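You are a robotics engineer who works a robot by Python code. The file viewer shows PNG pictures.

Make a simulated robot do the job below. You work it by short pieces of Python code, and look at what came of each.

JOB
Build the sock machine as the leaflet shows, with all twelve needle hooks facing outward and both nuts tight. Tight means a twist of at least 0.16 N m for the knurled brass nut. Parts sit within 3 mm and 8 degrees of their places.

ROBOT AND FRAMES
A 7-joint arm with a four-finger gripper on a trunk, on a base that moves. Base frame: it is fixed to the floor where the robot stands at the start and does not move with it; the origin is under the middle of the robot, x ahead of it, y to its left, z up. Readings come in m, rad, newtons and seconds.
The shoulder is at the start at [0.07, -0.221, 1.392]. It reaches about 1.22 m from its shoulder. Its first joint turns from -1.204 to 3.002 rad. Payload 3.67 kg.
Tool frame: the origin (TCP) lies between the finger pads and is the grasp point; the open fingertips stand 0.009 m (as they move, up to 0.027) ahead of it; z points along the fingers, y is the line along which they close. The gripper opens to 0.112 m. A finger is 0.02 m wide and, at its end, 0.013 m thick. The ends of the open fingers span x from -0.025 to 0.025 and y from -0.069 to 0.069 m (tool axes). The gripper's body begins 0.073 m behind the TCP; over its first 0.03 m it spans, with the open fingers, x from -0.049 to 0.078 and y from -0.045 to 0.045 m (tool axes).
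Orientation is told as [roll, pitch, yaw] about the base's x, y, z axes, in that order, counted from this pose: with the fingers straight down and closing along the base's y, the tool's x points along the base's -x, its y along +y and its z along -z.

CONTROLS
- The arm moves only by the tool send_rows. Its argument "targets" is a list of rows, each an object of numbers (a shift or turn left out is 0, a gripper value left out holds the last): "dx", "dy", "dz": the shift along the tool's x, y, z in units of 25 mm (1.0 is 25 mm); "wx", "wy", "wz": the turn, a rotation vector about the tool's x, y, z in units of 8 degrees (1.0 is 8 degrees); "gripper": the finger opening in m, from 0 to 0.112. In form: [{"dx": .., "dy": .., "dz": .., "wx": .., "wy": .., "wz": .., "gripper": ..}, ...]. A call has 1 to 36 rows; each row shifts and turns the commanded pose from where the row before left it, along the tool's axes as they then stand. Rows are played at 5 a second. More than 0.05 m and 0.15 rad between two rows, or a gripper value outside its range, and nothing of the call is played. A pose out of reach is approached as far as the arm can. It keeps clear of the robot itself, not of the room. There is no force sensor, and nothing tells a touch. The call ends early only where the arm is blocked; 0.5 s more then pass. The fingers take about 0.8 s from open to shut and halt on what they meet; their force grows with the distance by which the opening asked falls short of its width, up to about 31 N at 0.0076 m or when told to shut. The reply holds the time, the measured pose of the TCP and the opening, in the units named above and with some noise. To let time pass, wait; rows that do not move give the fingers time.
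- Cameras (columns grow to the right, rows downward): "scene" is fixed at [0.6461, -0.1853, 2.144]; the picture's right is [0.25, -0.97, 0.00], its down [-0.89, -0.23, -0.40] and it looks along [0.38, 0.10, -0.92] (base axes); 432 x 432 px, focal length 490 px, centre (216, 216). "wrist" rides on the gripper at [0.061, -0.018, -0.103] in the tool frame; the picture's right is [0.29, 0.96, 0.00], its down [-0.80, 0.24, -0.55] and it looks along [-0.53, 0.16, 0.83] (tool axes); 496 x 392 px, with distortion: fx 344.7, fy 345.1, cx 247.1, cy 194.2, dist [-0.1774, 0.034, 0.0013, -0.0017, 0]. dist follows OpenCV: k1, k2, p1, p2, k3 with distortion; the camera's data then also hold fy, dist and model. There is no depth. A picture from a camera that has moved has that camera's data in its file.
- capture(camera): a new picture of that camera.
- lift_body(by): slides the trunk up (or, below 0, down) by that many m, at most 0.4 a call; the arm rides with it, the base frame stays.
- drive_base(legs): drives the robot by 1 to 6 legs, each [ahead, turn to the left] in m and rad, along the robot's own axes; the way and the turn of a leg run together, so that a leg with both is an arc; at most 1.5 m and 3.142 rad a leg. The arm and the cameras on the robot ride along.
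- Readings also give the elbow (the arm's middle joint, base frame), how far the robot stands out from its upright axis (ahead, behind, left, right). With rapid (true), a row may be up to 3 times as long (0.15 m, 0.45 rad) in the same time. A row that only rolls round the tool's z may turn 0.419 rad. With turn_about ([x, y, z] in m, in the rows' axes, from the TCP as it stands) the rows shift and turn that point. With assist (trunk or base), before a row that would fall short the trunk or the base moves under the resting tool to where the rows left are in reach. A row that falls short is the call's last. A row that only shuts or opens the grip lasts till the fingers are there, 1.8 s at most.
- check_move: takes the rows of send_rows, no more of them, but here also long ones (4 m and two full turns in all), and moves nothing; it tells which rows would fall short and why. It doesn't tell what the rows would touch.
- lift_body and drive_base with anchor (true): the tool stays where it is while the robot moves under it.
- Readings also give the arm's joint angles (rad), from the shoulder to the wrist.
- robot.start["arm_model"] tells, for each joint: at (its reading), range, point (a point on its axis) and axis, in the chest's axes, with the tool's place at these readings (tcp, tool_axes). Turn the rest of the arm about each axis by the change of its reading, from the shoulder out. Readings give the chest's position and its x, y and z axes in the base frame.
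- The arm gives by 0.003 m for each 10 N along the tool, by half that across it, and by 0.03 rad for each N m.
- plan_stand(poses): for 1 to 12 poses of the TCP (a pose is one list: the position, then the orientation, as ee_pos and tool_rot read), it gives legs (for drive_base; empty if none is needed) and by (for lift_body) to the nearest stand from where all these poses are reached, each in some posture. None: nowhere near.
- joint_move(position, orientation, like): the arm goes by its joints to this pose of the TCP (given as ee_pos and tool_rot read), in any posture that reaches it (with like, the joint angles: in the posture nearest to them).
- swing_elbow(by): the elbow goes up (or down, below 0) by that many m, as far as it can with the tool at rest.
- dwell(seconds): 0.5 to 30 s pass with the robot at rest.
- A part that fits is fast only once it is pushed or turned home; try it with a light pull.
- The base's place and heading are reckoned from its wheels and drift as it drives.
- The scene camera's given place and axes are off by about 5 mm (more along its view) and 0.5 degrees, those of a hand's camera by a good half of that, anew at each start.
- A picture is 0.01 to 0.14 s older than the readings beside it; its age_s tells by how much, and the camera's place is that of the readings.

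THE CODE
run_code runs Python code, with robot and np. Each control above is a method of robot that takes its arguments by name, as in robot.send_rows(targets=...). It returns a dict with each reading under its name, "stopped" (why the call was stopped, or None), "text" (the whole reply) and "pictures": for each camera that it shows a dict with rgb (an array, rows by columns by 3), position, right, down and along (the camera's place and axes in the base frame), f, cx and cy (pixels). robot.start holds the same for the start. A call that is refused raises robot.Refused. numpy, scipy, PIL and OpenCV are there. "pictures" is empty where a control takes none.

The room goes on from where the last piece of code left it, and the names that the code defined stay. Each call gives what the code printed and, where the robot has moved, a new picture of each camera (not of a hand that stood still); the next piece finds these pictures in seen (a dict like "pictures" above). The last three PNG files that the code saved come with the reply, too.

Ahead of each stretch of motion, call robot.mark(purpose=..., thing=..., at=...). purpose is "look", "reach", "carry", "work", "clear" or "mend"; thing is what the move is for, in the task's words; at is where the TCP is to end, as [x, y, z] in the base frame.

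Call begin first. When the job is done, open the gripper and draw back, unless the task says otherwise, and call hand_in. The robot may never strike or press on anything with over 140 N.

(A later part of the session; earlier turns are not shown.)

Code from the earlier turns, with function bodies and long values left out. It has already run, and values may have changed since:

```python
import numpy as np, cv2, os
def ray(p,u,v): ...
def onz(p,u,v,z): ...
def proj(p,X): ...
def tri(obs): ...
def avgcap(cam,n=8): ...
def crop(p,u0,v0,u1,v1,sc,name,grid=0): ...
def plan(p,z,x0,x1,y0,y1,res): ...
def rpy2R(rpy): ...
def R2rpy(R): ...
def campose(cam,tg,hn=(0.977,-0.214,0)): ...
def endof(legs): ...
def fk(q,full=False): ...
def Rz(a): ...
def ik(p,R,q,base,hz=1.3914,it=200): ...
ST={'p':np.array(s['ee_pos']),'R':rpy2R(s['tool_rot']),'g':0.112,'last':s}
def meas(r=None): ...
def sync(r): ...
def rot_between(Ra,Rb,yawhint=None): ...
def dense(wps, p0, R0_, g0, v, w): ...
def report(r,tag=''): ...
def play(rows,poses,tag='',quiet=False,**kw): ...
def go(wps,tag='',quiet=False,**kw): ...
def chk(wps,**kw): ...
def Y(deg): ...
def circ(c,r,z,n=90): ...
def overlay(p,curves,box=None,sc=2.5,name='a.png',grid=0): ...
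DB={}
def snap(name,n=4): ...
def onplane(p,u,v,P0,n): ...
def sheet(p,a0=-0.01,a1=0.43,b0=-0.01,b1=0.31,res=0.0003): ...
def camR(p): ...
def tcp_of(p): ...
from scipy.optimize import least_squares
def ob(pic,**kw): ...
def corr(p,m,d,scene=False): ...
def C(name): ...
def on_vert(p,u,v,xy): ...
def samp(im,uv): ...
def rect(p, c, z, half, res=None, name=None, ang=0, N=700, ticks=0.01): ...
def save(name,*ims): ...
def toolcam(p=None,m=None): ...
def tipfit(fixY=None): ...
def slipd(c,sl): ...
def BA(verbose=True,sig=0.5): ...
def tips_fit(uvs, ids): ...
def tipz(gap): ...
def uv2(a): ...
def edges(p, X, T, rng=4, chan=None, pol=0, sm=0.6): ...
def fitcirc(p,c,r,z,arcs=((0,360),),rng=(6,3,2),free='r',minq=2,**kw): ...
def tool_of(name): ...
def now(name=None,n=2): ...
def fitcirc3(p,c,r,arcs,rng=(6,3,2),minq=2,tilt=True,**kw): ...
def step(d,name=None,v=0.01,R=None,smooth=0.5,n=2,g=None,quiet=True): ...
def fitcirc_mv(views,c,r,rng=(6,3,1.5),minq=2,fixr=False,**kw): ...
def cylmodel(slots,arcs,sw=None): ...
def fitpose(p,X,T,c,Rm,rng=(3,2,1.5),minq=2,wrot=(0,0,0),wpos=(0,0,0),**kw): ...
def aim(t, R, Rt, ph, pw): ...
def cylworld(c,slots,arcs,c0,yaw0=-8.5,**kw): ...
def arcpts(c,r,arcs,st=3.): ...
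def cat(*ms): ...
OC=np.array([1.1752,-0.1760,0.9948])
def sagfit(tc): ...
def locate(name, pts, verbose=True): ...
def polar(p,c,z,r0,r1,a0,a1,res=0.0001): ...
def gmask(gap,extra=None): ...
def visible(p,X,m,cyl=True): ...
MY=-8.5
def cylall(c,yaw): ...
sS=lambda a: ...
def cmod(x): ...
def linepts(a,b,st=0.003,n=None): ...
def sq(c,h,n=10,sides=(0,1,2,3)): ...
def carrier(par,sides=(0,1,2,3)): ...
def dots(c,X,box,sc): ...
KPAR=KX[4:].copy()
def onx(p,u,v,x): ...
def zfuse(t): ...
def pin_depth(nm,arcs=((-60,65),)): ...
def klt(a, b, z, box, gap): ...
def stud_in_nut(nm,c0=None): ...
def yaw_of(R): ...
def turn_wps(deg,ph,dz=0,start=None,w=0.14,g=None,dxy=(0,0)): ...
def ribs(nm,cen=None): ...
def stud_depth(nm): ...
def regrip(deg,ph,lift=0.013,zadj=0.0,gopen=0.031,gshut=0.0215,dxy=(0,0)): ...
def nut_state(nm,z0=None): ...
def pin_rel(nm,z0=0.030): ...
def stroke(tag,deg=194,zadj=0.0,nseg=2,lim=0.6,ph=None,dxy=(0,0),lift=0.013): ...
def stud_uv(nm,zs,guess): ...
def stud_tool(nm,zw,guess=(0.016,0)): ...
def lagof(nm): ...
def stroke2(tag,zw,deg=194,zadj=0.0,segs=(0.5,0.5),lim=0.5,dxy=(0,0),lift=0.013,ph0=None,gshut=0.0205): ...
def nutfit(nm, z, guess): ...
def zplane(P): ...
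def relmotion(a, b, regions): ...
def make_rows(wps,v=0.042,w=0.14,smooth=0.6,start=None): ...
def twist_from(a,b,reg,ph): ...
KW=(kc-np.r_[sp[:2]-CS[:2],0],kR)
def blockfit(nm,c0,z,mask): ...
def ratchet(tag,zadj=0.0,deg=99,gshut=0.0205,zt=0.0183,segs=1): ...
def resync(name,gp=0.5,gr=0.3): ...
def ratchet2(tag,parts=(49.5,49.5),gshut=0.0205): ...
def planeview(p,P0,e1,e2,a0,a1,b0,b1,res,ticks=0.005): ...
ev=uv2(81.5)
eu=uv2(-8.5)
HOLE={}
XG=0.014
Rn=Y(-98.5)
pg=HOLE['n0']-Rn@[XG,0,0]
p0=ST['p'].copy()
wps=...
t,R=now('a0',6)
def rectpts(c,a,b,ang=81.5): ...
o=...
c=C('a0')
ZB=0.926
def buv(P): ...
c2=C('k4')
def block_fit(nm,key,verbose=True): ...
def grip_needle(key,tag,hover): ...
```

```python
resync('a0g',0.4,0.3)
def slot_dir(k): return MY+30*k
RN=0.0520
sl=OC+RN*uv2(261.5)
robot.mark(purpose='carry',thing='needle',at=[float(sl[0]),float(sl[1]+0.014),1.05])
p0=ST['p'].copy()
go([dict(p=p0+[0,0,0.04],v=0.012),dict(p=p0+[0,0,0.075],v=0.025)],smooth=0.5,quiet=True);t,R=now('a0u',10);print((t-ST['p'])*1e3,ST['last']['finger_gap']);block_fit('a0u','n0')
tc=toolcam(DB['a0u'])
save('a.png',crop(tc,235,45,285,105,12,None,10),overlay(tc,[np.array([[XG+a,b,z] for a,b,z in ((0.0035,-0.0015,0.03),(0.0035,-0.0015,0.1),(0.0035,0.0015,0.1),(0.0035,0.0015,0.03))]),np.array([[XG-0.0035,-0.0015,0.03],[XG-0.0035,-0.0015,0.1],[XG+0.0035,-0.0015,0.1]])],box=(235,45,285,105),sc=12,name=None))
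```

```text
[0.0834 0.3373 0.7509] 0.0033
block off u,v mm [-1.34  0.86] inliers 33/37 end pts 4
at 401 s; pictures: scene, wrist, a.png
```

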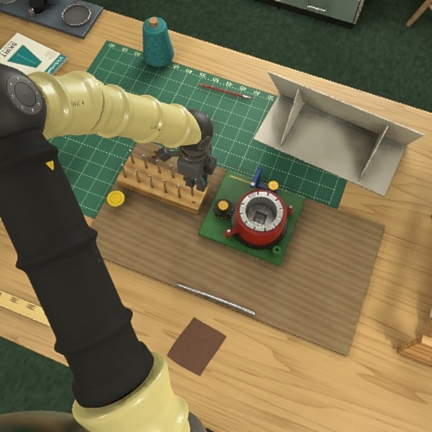

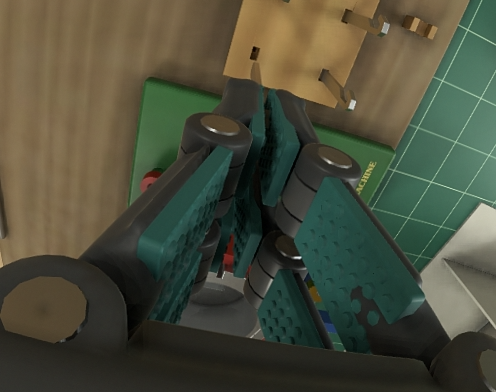

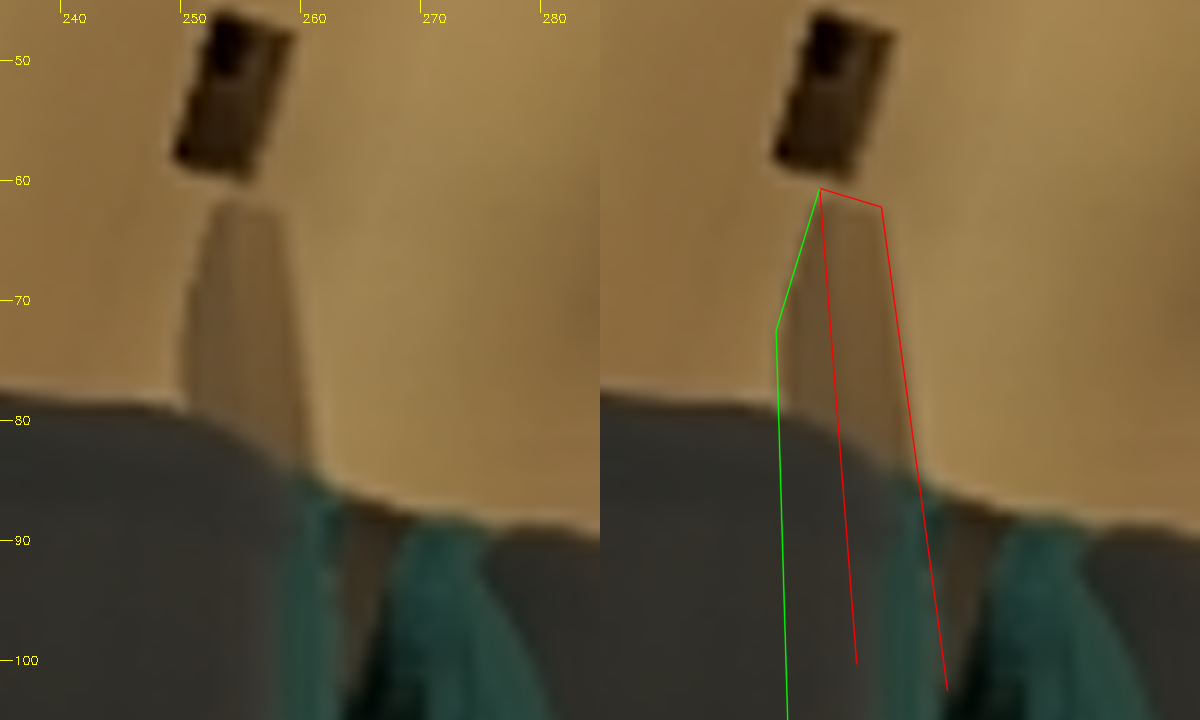

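```python
ZN=0.0995
def npath(pts,yaws,ph,speeds,g=None):
    # way of the held point (x,y of the point, z of the TCP) with the hand's yaw at each corner
    W=[];R_=ST['R'];a=np.r_[(ST['p']+R_@ph)[:2],ST['p'][2]];y0=yaws[0];tilt=R_@Y(yaw_of(R_)).T
    for b,y1,v in zip(pts,yaws[1:],speeds):
        b=np.array(b,float);n=max(1,int(np.ceil(abs(y1-y0)/20)))
        for i in range(1,n+1):
            Rn_=Y(y0+(y1-y0)*i/n);q=a+(b-a)*i/n;wp=dict(p=q-np.r_[(Rn_@ph)[:2],0],R=Rn_,v=v)
            if g is not None: wp['g']=g
            W.append(wp)
        a,y0=b,y1
    return W
def needle_fit(nm,x0=(0.0138,0.0),verbose=True):
    tc=toolcam(DB[nm]);x=np.array(x0)
    def mod(x):
        xb,yb=x;f,b_=xb+0.0035,xb-0.0035
        return cat(linepts([f,yb-0.0012,ZN],[f,yb+0.0012,ZN],n=4),linepts([f,yb+0.0015,ZN-0.002],[f,yb+0.0015,ZN-0.030],n=10),linepts([f-0.0005,yb-0.0015,ZN],[b_,yb-0.0015,ZN],n=7),linepts([b_,yb-0.0015,ZN],[b_,yb-0.0015,ZN-0.007],n=3))
    for g in (2.5,1.5):
        X,T=mod(x);m,n_,q=edges(tc,X,T,g);ok=q>1.2
        rr=least_squares(lambda x:np.r_[((proj(tc,mod(x)[0])-m)*n_).sum(1)[ok],(x-x0)*[150,600]],x,x_scale=1e-3,loss='cauchy',f_scale=0.4);x=rr.x
    return x,mod(x)[0],int(ok.sum()),float(np.median(np.abs(rr.fun[:-2])))
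print(needle_fit('a0u')[0::2])
CYW={'c':np.array([1.1752,-0.1755,0.9942]),'yaw':-8.5}
def cyl_fit(nm,al,placed=(),rng=(4,2,1.5),verbose=True):
    c=C(nm);X,T=cylall(np.zeros(3),0);Rm=Rz(np.radians(CYW['yaw']));Xw=X@Rm.T+CYW['c'];m=gmask(DB[nm]['gap']).copy()
    t,R=tool_of(nm)
    cv2.fillPoly(m,[np.array([(245,56),(263,56),(266,90),(245,90)],np.int32)],1)
    for a in placed:
        P=np.array([CYW['c']+r_*uv2(a)+s_*uv2(a+90)+[0,0,z] for r_ in (0.047,0.060) for s_ in (-0.003,0.003) for z in (0,0.052)])
        cv2.fillConvexPoly(m,cv2.convexHull(np.clip(proj(c,P),-2000,2000).astype(np.int32)),1)
    P=np.array([KW[0]+KW[1]@np.array([KPAR[2]+a,b,z]) for a in (-0.007,0.007) for b in (-0.006,0.066) for z in (0.076,0.09)]);cv2.fillConvexPoly(m,cv2.convexHull(np.clip(proj(c,P),-2000,2000).astype(np.int32)),1)
    ok=visible(c,Xw,m,False)
    cc,RR,q=fitpose(c,X[ok],T[ok],CYW['c'],Rm,rng=rng,wrot=(600,600,150),wpos=(100,100,500))
    if verbose: print('cyl',((cc-CYW['c'])*1e3).round(2),np.degrees(rot_between(Rm,RR)).round(2),q,'of',int(ok.sum()))
    return cc,RR,X[ok]@RR.T+cc,q
RN=0.0517;al=261.5;ph=np.array([0.0138,0,0]);sl=CYW['c']+RN*uv2(al);h=HOLE['n0']
W=npath([[h[0],h[1],1.14],[sl[0],sl[1],1.14],[sl[0],sl[1],CYW['c'][2]+0.006+ZN]],[-98.5,-70,70,81.5],ph,[0.04,0.04,0.014])
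chk(W);r=go(W);t,R=now('a0h',8);print((t-ST['p'])*1e3)
xn,Xn,n_,res=needle_fit('a0h');print(xn*1e3,n_,res);cc,RR,Xc,q=cyl_fit('a0h',al)
slw=cc+RR@(RN*uv2(al-MY));e=R.T@(slw-t)-np.r_[xn,ZN];print('slot - needle end, tool axes',e*1e3)
save('a.png',dots(C('a0h'),np.vstack([Xc,Xn@R.T+t]),(130,20,380,200),4),crop(DB['a0h'],238,48,276,92,12,None,10))
```

```text
(array([0.0139, 0.0001]), 22)
27 rows: every row is in reach
 t=406.3 pos [ 1.1693 -0.2136  1.1012] rpy° [ 0.17  0.29 81.42] gap 0.0033 err mm [-0.3 -0.6  1.5] rot° [-0.26  0.21 -0.08] q [ 2.56  0.51 -0.45  2.   -0.32 -0.42 -1.28]  
[2.4082 0.2658 1.1705]
[14.3061 -0.2181] 23 0.19546543787530196
cyl [ 1.2  -0.27 -0.42] [ 0.  0. -0.] (20, 0.06) of 20
slot - needle end, tool axes [-0.1066  1.0425  7.6339]
at 406 s; pictures: scene, wrist, a.png
```

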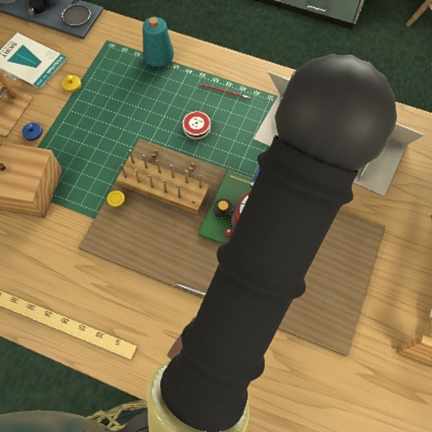

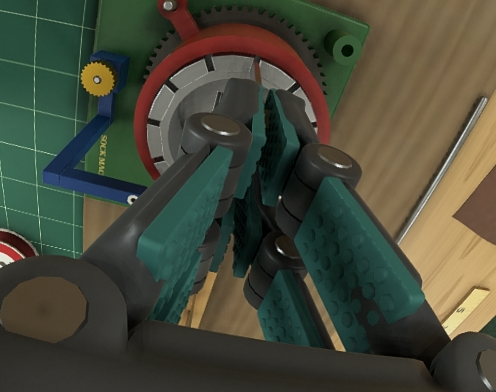

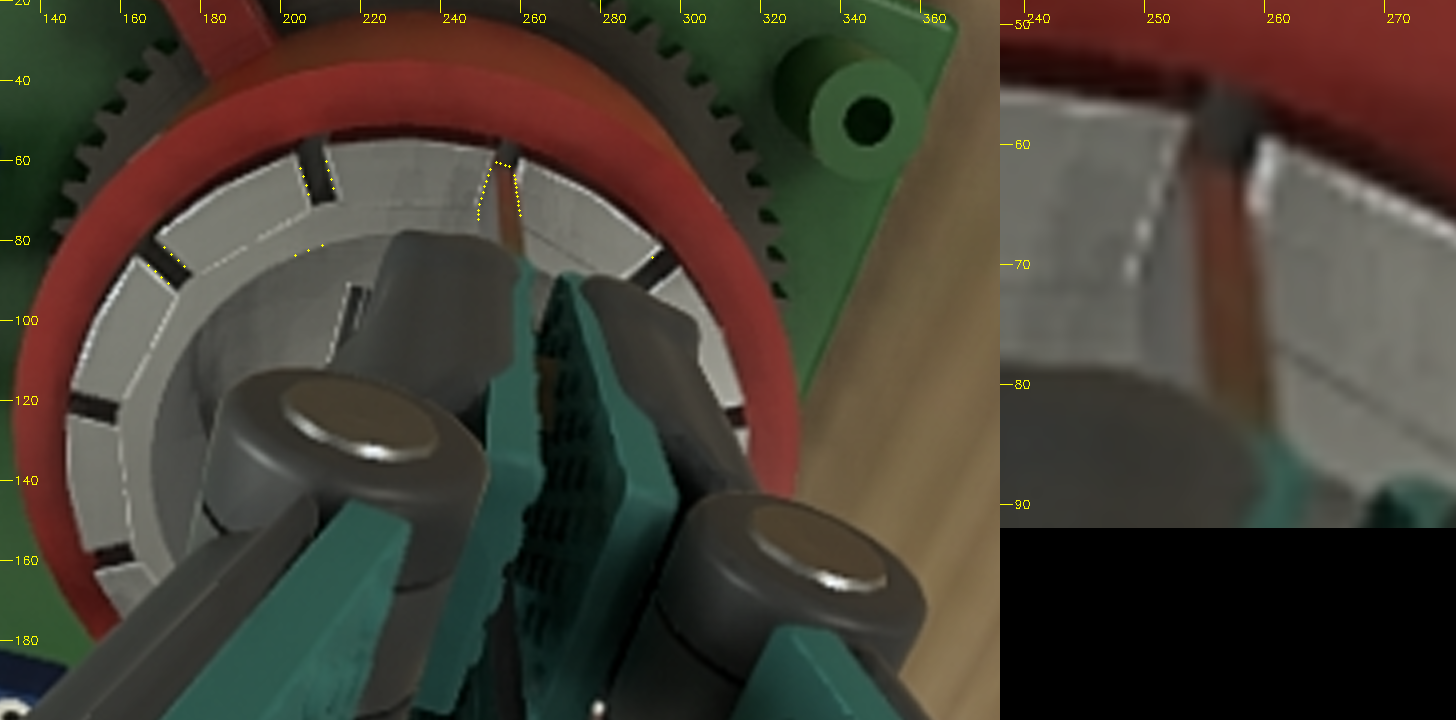

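```python
print(ST['p'], yaw_of(ST['R']), ST['g'])
print(e)
```

```text
[ 1.1696 -0.213   1.0997] 81.50096427837396 0.0
[-0.0001  0.001   0.0076]
at 406 s; pictures: none, as the robot has not moved
```

```python
t,R=now('a0h',4)
x,Xn,n,res=needle_fit('a0h');print(x*1e3,n,res)
cc,RR,Xc,q=cyl_fit('a0h',261.5)
save('/tmp/a.png',crop(DB['a0h'],0,0,496,392,2,None))
save('/tmp/b.png',crop(DB['a0h'],190,0,330,130,7,None,grid=10))
```

```text
[13.9248 -0.0798] 24 0.2597243558292981
cyl [ 1.2  -0.28 -0.42] [ 0.  0. -0.] (20, 0.06) of 20
at 406 s; pictures: a.png, b.png
```

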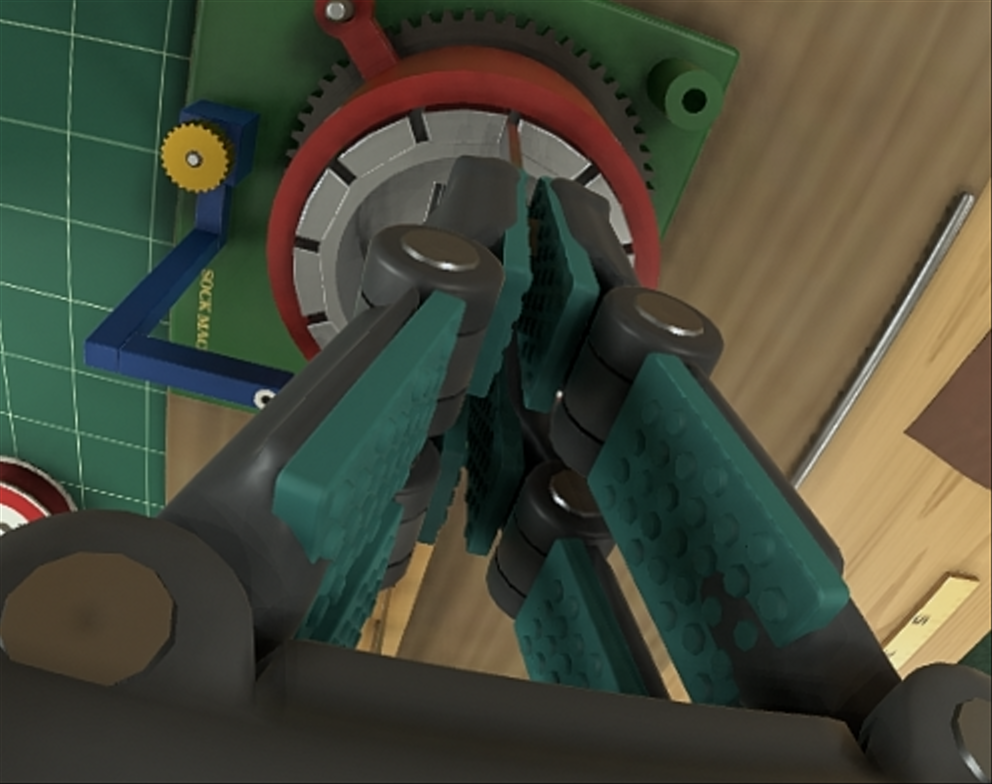

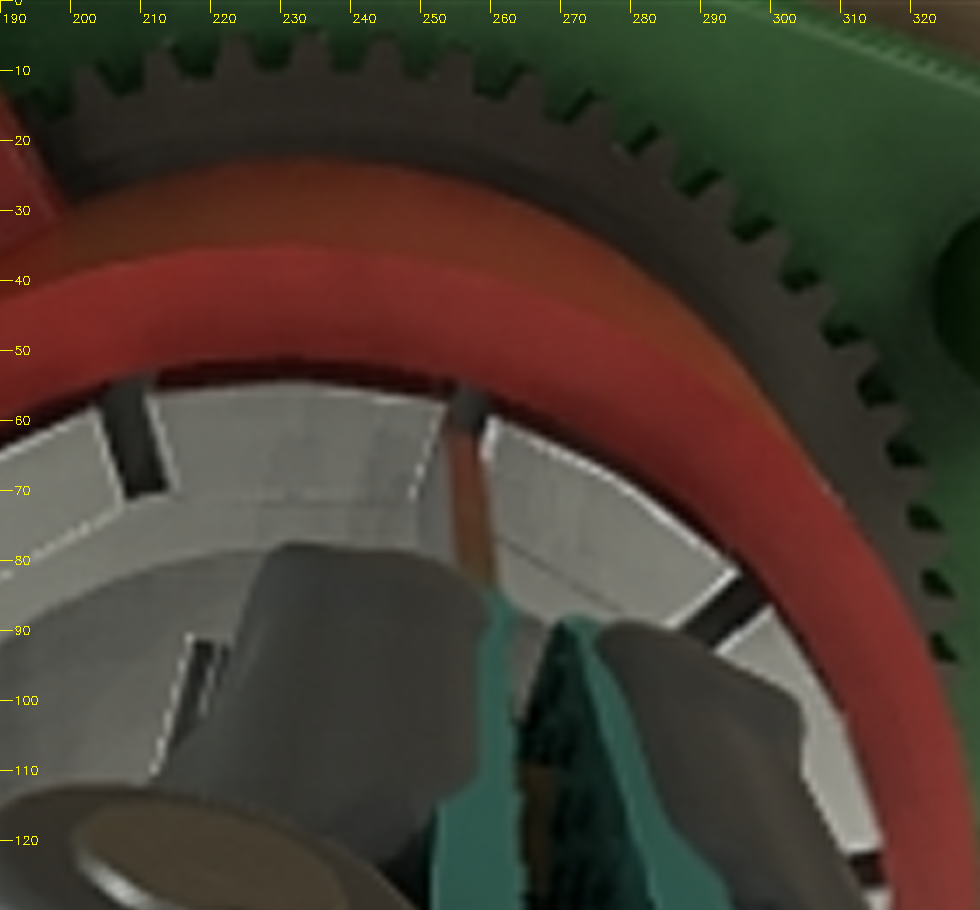

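```python
NM=np.zeros((392,496),np.uint8)
cv2.fillPoly(NM,[(np.array([(0,525),(70,508),(160,510),(355,305),(362,245),(385,226),(436,220),(452,155),(500,153),(526,170),(575,175),(612,198),(616,235),(638,282),(700,292),(726,335),(728,375),(848,560),(848,610),(897,675),(992,655),(992,784),(0,784)])/2).astype(np.int32)],1)
NM=cv2.dilate(NM,np.ones((5,5),np.uint8))
def cyl_fit(nm,al,placed=(),rng=(4,2,1.5),verbose=True,mask=None,nmask=True):
    c=C(nm);X,T=cylall(np.zeros(3),0);Rm=Rz(np.radians(CYW['yaw']));Xw=X@Rm.T+CYW['c'];m=(NM if mask is None else mask).copy()
    t,R=tool_of(nm)
    if nmask: cv2.fillPoly(m,[np.array([(248,58),(262,58),(265,90),(250,90)],np.int32)],1)
    for a in placed:
        P=np.array([CYW['c']+r_*uv2(a)+s_*uv2(a+90)+[0,0,z] for r_ in (0.047,0.060) for s_ in (-0.003,0.003) for z in (0,0.052)])
        cv2.fillConvexPoly(m,cv2.convexHull(np.clip(proj(c,P),-2000,2000).astype(np.int32)),1)
    P=np.array([KW[0]+KW[1]@np.array([KPAR[2]+a,b,z]) for a in (-0.007,0.007) for b in (-0.006,0.066) for z in (0.076,0.09)]);cv2.fillConvexPoly(m,cv2.convexHull(np.clip(proj(c,P),-2000,2000).astype(np.int32)),1)
    ok=visible(c,Xw,m,False)
    cc,RR,q=fitpose(c,X[ok],T[ok],CYW['c'],Rm,rng=rng,wrot=(600,600,150),wpos=(100,100,500))
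    if verbose: print('cyl',((cc-CYW['c'])*1e3).round(2),np.degrees(rot_between(Rm,RR)).round(2),q,'of',int(ok.sum()))
    return cc,RR,X[ok]@RR.T+cc,q
cc,RR,Xc,q=cyl_fit('a0h',261.5)
t,R=tool_of('a0h');slot=cc+RR@(RN*uv2(261.5-MY));print((R.T@(slot-t)-[x[0],x[1],ZN])*1e3)
print(CYW,MY)
o=dots(C('a0h'),np.r_[Xc,Xn@R.T+t],(130,30,340,180),5)
save('/tmp/a.png',o)
```

```text
cyl [ 1.31 -0.22 -0.48] [ 0.   -0.   -0.09] (66, 0.07) of 66
[0.2082 0.8869 7.6855]
{'c': array([ 1.1752, -0.1755,  0.9942]), 'yaw': -8.5} -8.5
at 406 s; pictures: a.png
```

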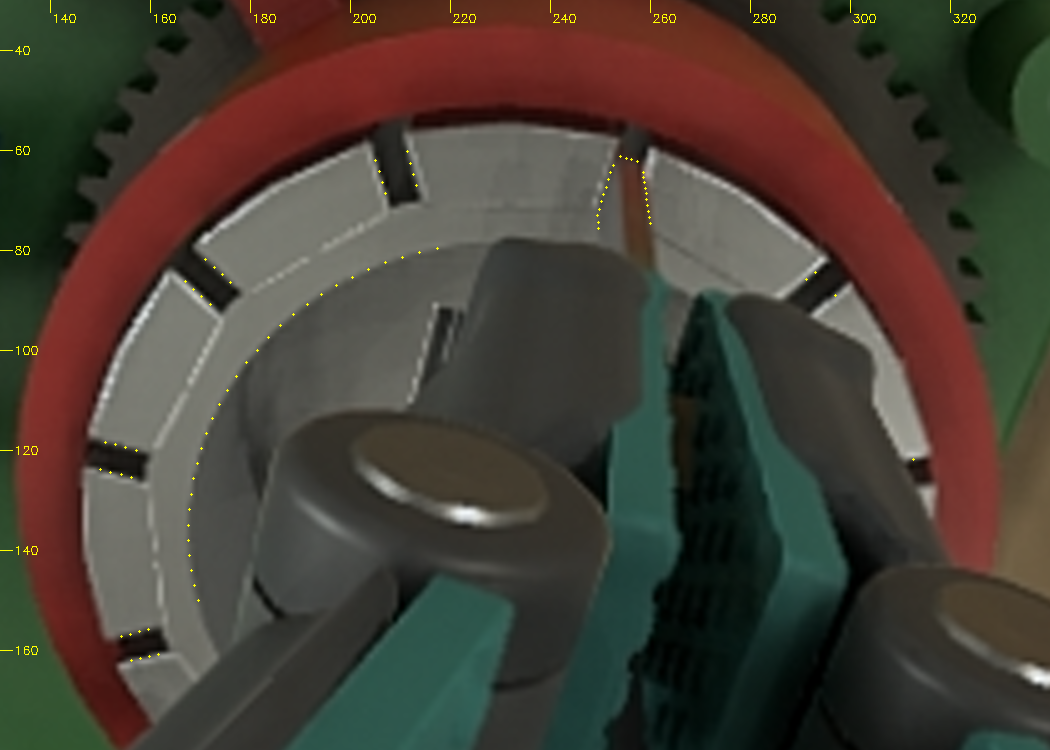

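```python
def slot_err(nm,al,placed=(),x=None,verbose=True):
    if x is None: x,Xn,n,res=needle_fit(nm)
    cc,RR,Xc,q=cyl_fit(nm,al,placed,verbose=verbose)
    t,R=tool_of(nm);slot=cc+RR@(RN*uv2(al-MY));e=R.T@(slot-t)-[x[0],x[1],ZN]
    if verbose: print('needle',(np.array(x)*1e3).round(2),'e',(e*1e3).round(2))
    return e,x,Xc
e,x,Xc=slot_err('a0h',261.5)
d=ST['R']@[e[0],e[1],e[2]-0.0015]
t,R=step(d,'a0l',v=0.006,n=4)
e,x,Xc=slot_err('a0l',261.5)
save('/tmp/b.png',crop(DB['a0l'],220,30,300,100,12,None,grid=10))
```

```text
cyl [ 1.31 -0.22 -0.48] [ 0.   -0.   -0.09] (66, 0.07) of 66
needle [13.92 -0.08] e [0.21 0.89 7.69]
cyl [ 1.66 -1.1  -0.12] [ 0.   -0.   -0.02] (60, 0.06) of 60
needle [15.13 -0.58] e [-0.72  0.72  1.27]
at 407 s; pictures: scene, wrist, b.png
```

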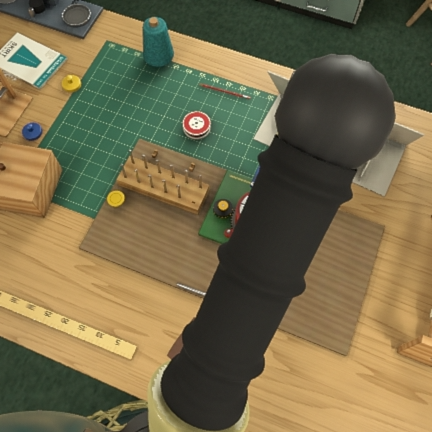

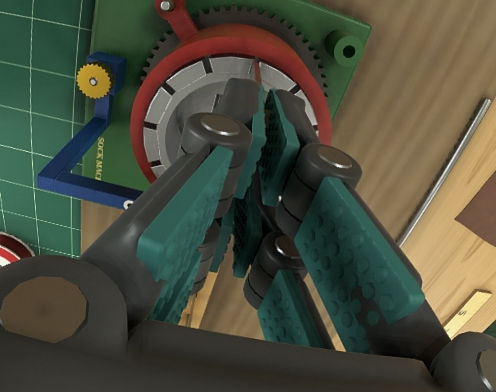

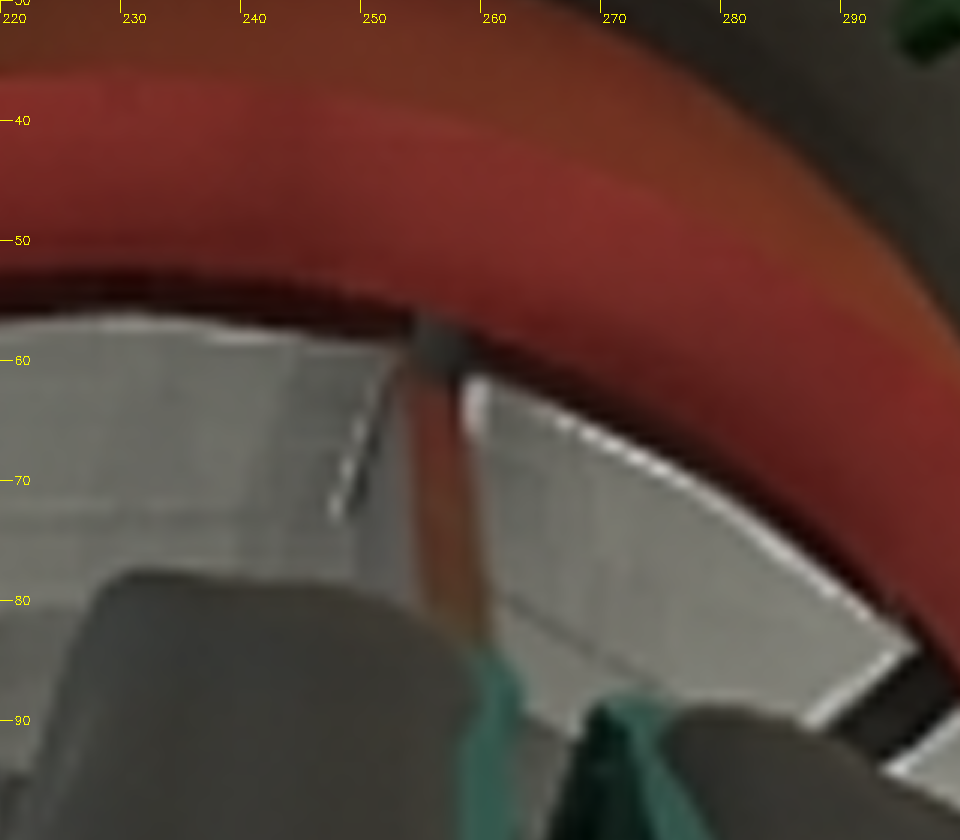

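```python
x0n=np.array([0.01392,-0.00008])
e,x,Xc=slot_err('a0l',261.5,x=x0n)
d=ST['R']@[0.7*e[0],0.7*e[1],0.007]
t,R=step(d,'a0i',v=0.006,n=4)
e,x,Xc=slot_err('a0i',261.5,x=x0n)
print('z err',(zfuse(t)-ST['p'][2])*1e3)
save('/tmp/b.png',crop(DB['a0l'],230,40,290,130,8,None,grid=10),crop(DB['a0i'],230,40,290,130,8,None,grid=10))
```

```text
cyl [ 1.66 -1.1  -0.12] [ 0.   -0.   -0.02] (60, 0.06) of 60
needle [13.92 -0.08] e [0.5  0.22 1.27]
cyl [ 1.57 -0.42  0.49] [ 0. -0.  0.] (58, 0.06) of 58
needle [13.92 -0.08] e [-0.56  0.02 -6.15]
z err 1.072774477511862
at 408 s; pictures: scene, wrist, b.png
```

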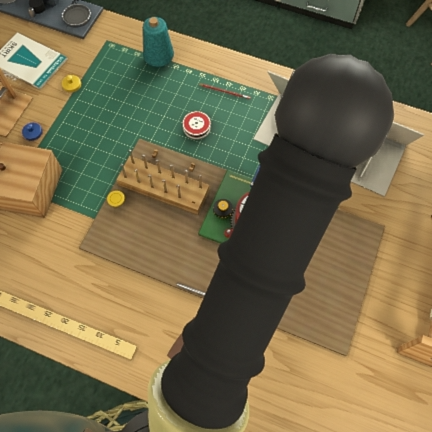

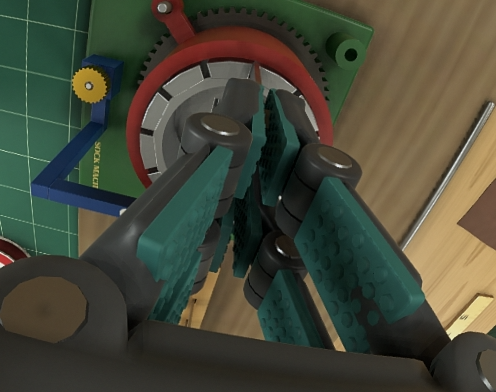

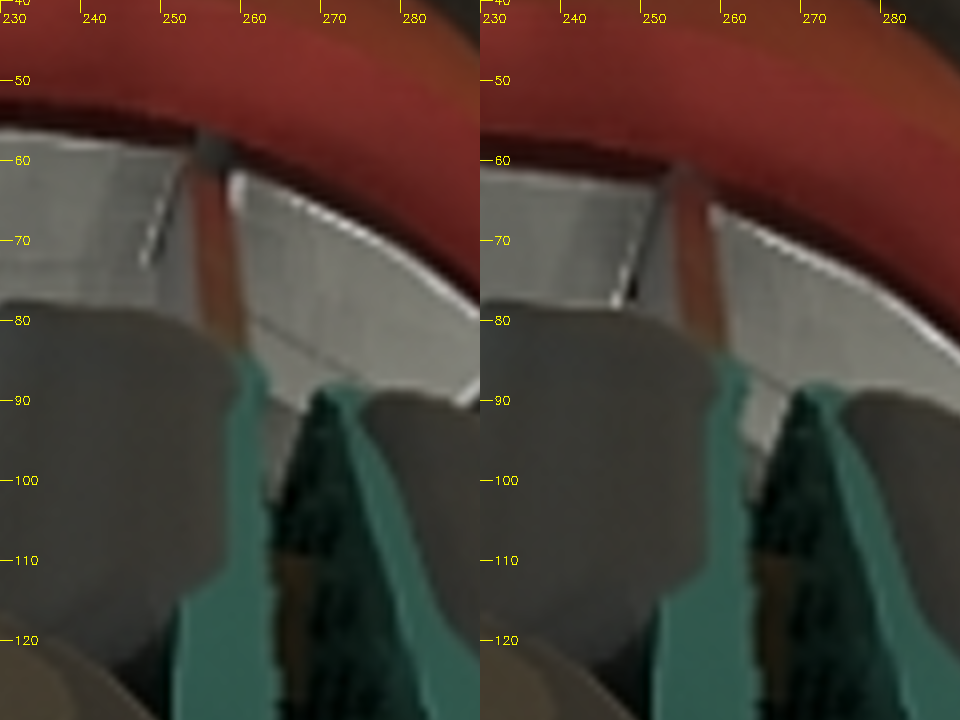

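```python
t,R=step([0,0,-0.036],'a0j',v=0.02,n=4)
e,x,Xc=slot_err('a0j',261.5,x=x0n)
print('z err',(zfuse(t)-ST['p'][2])*1e3, t)
save('/tmp/b.png',crop(DB['a0i'],220,40,300,160,6,None,grid=10),crop(DB['a0j'],220,40,300,160,6,None,grid=10))
```

```text
cyl [-0.17 -0.13  0.75] [ 0. -0. -0.] (46, 0.08) of 47
needle [13.92 -0.08] e [ -0.15   0.27 -42.27]
z err 0.9517293768210866 [ 1.1698 -0.2131  1.0521]
at 410 s; pictures: scene, wrist, b.png
```

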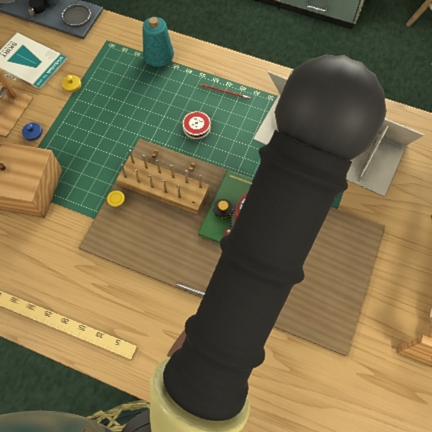

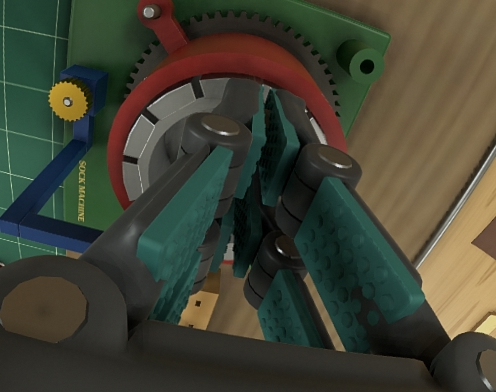

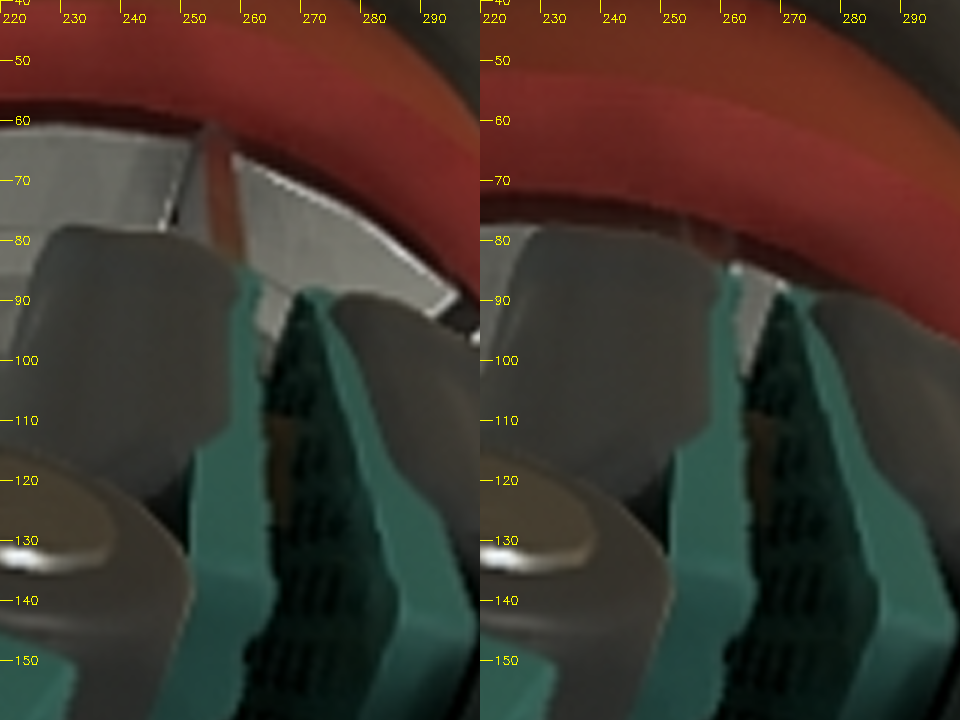

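```python
robot.mark(purpose='work',thing='needle',at=[float(ST['p'][0]),float(ST['p'][1]),float(ST['p'][2]-0.005)])
t,R=step([0,0,-0.0075],'a0k',v=0.008,n=5)
e,x,Xc=slot_err('a0k',261.5,x=x0n)
print('z err',(zfuse(t)-ST['p'][2])*1e3, t)
save('/tmp/b.png',crop(DB['a0j'],220,40,300,160,6,None,grid=10),crop(DB['a0k'],220,40,300,160,6,None,grid=10))
```

```text
cyl [ 0.39 -0.29 -0.25] [0.   0.   0.02] (42, 0.07) of 42
needle [13.92 -0.08] e [ -0.29  -0.49 -45.67]
z err 5.341852338966779 [ 1.1695 -0.2131  1.0477]
at 410 s; pictures: scene, wrist, b.png
```

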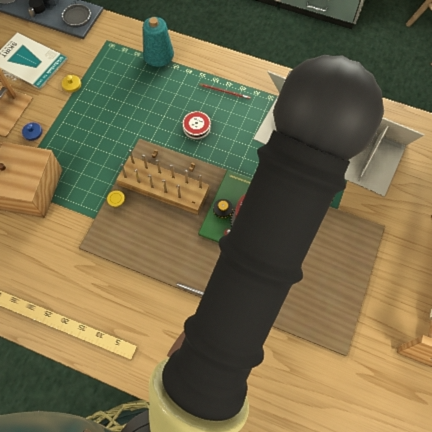

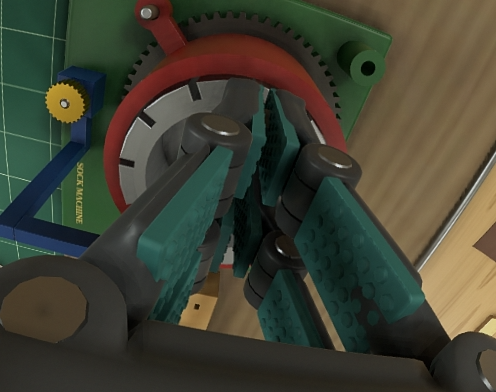

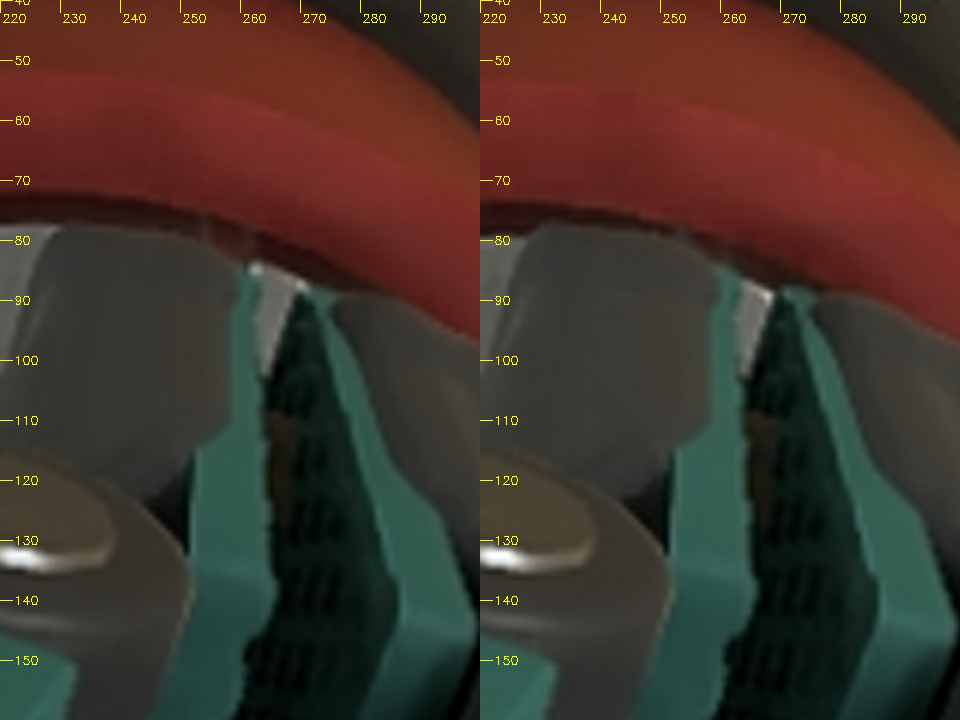

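```python
t,R=step([0,0,-0.003],'a0m',v=0.008,n=5)
e,x,Xc=slot_err('a0m',261.5,x=x0n)
print('z err',(zfuse(t)-ST['p'][2])*1e3, t)
REG=[((40,60,100,130),1.0),((130,2,200,30),0.97),((340,40,395,90),0.94)]
print(relmotion('a0j','a0k',REG),relmotion('a0k','a0m',REG))
save('/tmp/b.png',crop(DB['a0k'],220,40,300,160,6,None,grid=10),crop(DB['a0m'],220,40,300,160,6,None,grid=10))
```

```text
cyl [-0.15 -2.04  0.5 ] [ 0.   -0.   -0.01] (42, 0.06) of 42
needle [13.92 -0.08] e [ -0.07  -0.5  -45.86]
z err 8.534742579796584 [ 1.1688 -0.2144  1.0482]
(array([-0.62,  0.64, -2.35]), array([-0.277, -0.125,  0.047]), 31, 0.09) (array([-0.08, -0.14, -0.17]), array([ 0.029, -0.004,  0.004]), 31, 0.08)
at 411 s; pictures: scene, wrist, b.png
```

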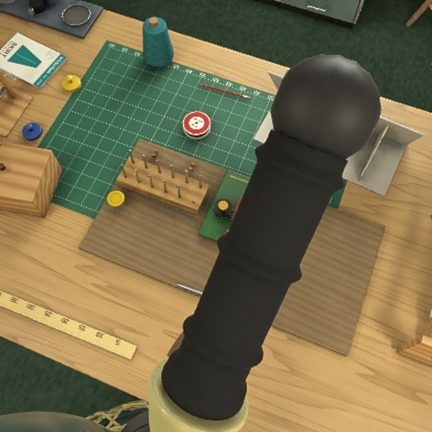

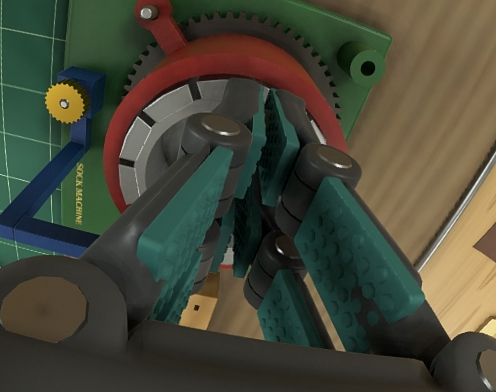

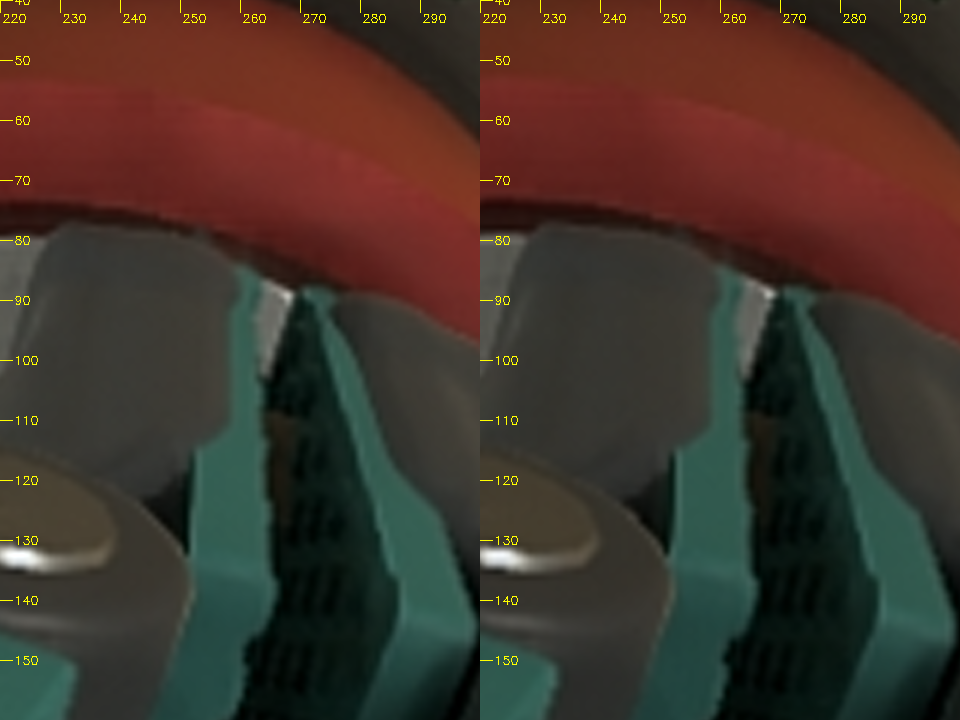

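```python
t,R=step([0,0,0.0095],'a0p',v=0.012,n=5)
e,x,Xc=slot_err('a0p',261.5,x=x0n)
print('z err',(zfuse(t)-ST['p'][2])*1e3, t)
print(relmotion('a0m','a0p',REG),relmotion('a0j','a0p',REG))
save('/tmp/b.png',crop(DB['a0m'],220,40,300,160,6,None,grid=10),crop(DB['a0p'],220,40,300,160,6,None,grid=10))
```

```text
cyl [ 0.95 -1.41 -0.59] [0.   0.   0.02] (41, 0.04) of 41
needle [13.92 -0.08] e [  0.26  -0.6  -42.67]
z err 1.0671002665516571 [ 1.1702 -0.2137  1.0504]
(array([ 0.6 , -0.15,  2.07]), array([ 0.289,  0.251, -0.016]), 32, 0.08) (array([-0.7 , -0.04, -0.37]), array([ 0.15 , -0.027, -0.002]), 31, 0.05)
at 412 s; pictures: scene, wrist, b.png
```

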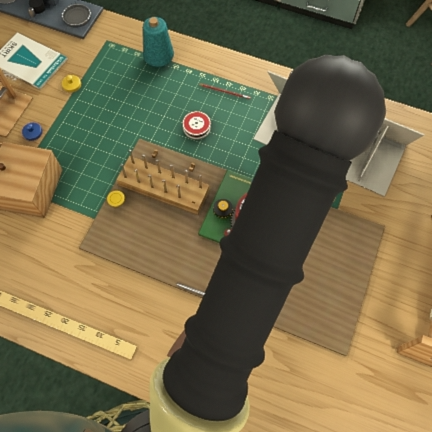

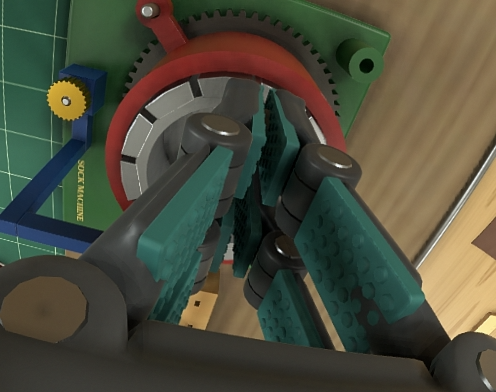

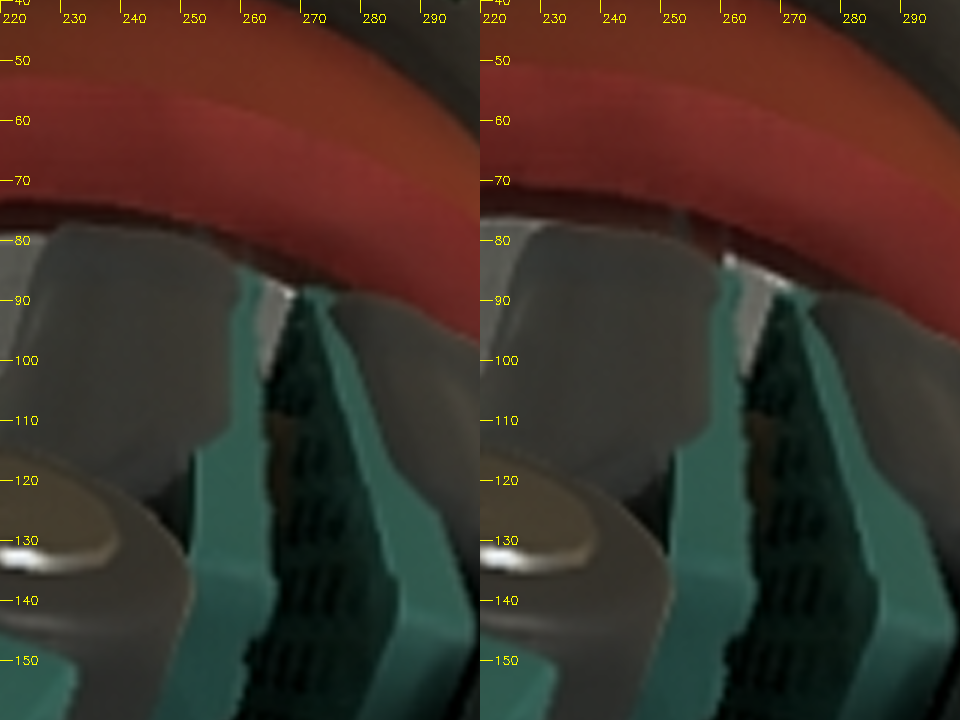

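```python
p0=ST['p'].copy()
go([dict(p=p0+[0,0,-0.0032],v=0.01)],smooth=0.3,quiet=True)
robot.mark(purpose='clear',thing='needle',at=[float(p0[0]),float(p0[1]),1.10])
go([dict(g=0.011,n=2)],smooth=0,quiet=True);t,R=now('a0o',2);print(ST['last']['finger_gap'])
t,R=step([0,0,1.10-ST['p'][2]],'a0u',v=0.05,n=4)
save('/tmp/b.png',crop(DB['a0o'],200,30,320,170,4,None,grid=10),crop(DB['a0u'],200,30,320,170,4,None,grid=10))
print(HOLE)
```

```text
0.0108
{'n0': array([1.1888, 0.0124, 0.925 ]), 'f0': array([1.2383, 0.005 , 0.925 ]), 'n1': array([1.195 , 0.0539, 0.925 ]), 'f1': array([1.2445, 0.0465, 0.925 ]), 'n2': array([1.2012, 0.0955, 0.925 ]), 'f2': array([1.2507, 0.0881, 0.925 ]), 'n3': array([1.2074, 0.137 , 0.925 ]), 'f3': array([1.2569, 0.1296, 0.925 ]), 'n4': array([1.2136, 0.1786, 0.925 ]), 'f4': array([1.2631, 0.1712, 0.925 ]), 'n5': array([1.2198, 0.2201, 0.925 ]), 'f5': array([1.2693, 0.2127, 0.925 ])}
at 415 s; pictures: scene, wrist, b.png
```

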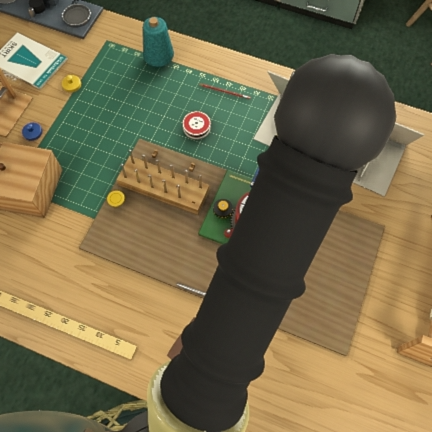

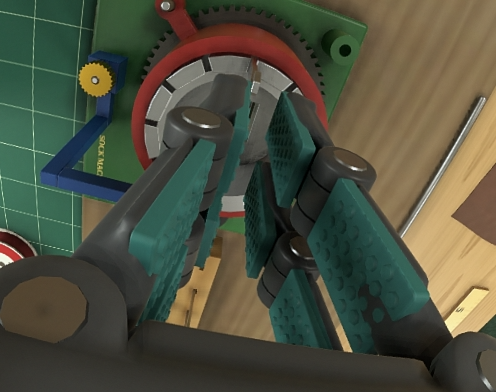

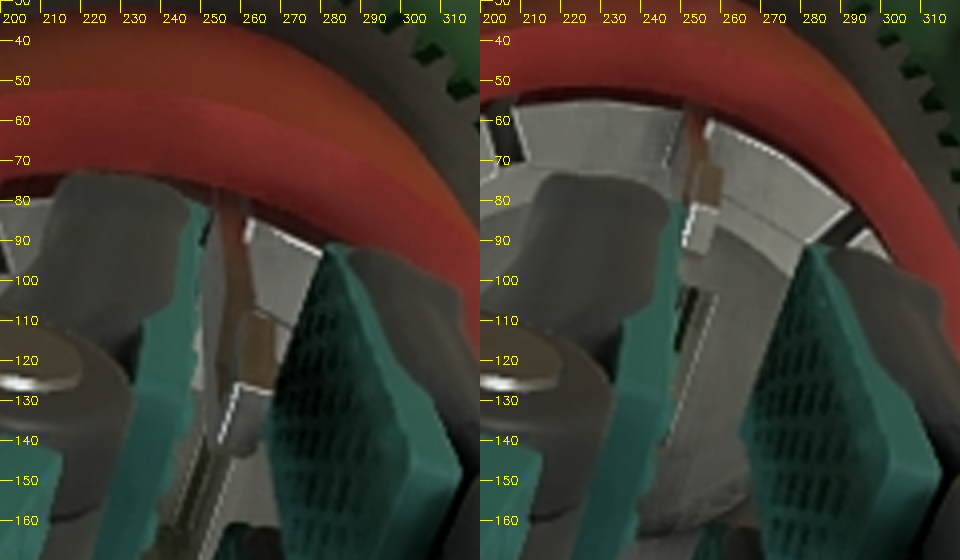

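```python
PLACED=[261.5]
def to_needle(key,yaw,tag,y0=None,zt=1.10):
    y0=yaw_of(ST['R']) if y0 is None else y0
    R1=Y(yaw);h=HOLE[key].copy();goal=h-R1@[XG,0,0];goal[2]=0.9915
    robot.mark(purpose='reach',thing='needle',at=[float(v) for v in goal])
    ph=np.array([XG,0,0]);a=(ST['p']+ST['R']@ph);dv=h[:2]-a[:2];L=np.linalg.norm(dv);u=dv/L
    pts=[];yaws=[y0];sp=[]
    if ST['p'][2]<zt-0.005: pts.append([a[0],a[1],zt-0.012]);yaws.append(y0);sp.append(0.025)
    pts+=[[*(a[:2]+u*0.03),zt+0.005],[*(h[:2]-u*0.035),zt-0.015],[*h[:2],1.05],[*h[:2],1.024]]
    yaws+=[y0+(yaw-y0)*0.12,y0+(yaw-y0)*0.9,yaw,yaw];sp+=[0.03,0.04,0.025,0.014]
    W=npath(pts,yaws,ph,sp)
    for w_ in W[(2 if ST['p'][2]<zt-0.005 else 1):]: w_['g']=0.016
    return W
W=to_needle('n5',81.5,'a1')
print(chk(W))
r=go(W,smooth=0.6);t,R=now('a1v',4);resync('a1v')
h,fr=block_fit('a1v','n5');print(R.T@(h-t))
save('/tmp/b.png',crop(DB['a1v'],0,0,496,392,2,None))
```

```text
17 rows: every row is in reach
{'stopped': None, 'text': 'every row is in reach', 'every row is in reach': '', 'pictures': {}}
 t=418.7 pos [1.2223 0.2336 1.0254] rpy° [ 0.11  0.29 81.82] gap 0.0151 err mm [ 0.4 -0.3  1.4] rot° [-0.27  0.15  0.32] q [ 2.13  0.01  0.02  1.58 -0.05 -0.55 -0.88]  
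block off u,v mm [-0.31 -1.12] inliers 34/36 end pts 8
[0.0139 0.0017 0.0995]
at 419 s; pictures: scene, wrist, b.png
```

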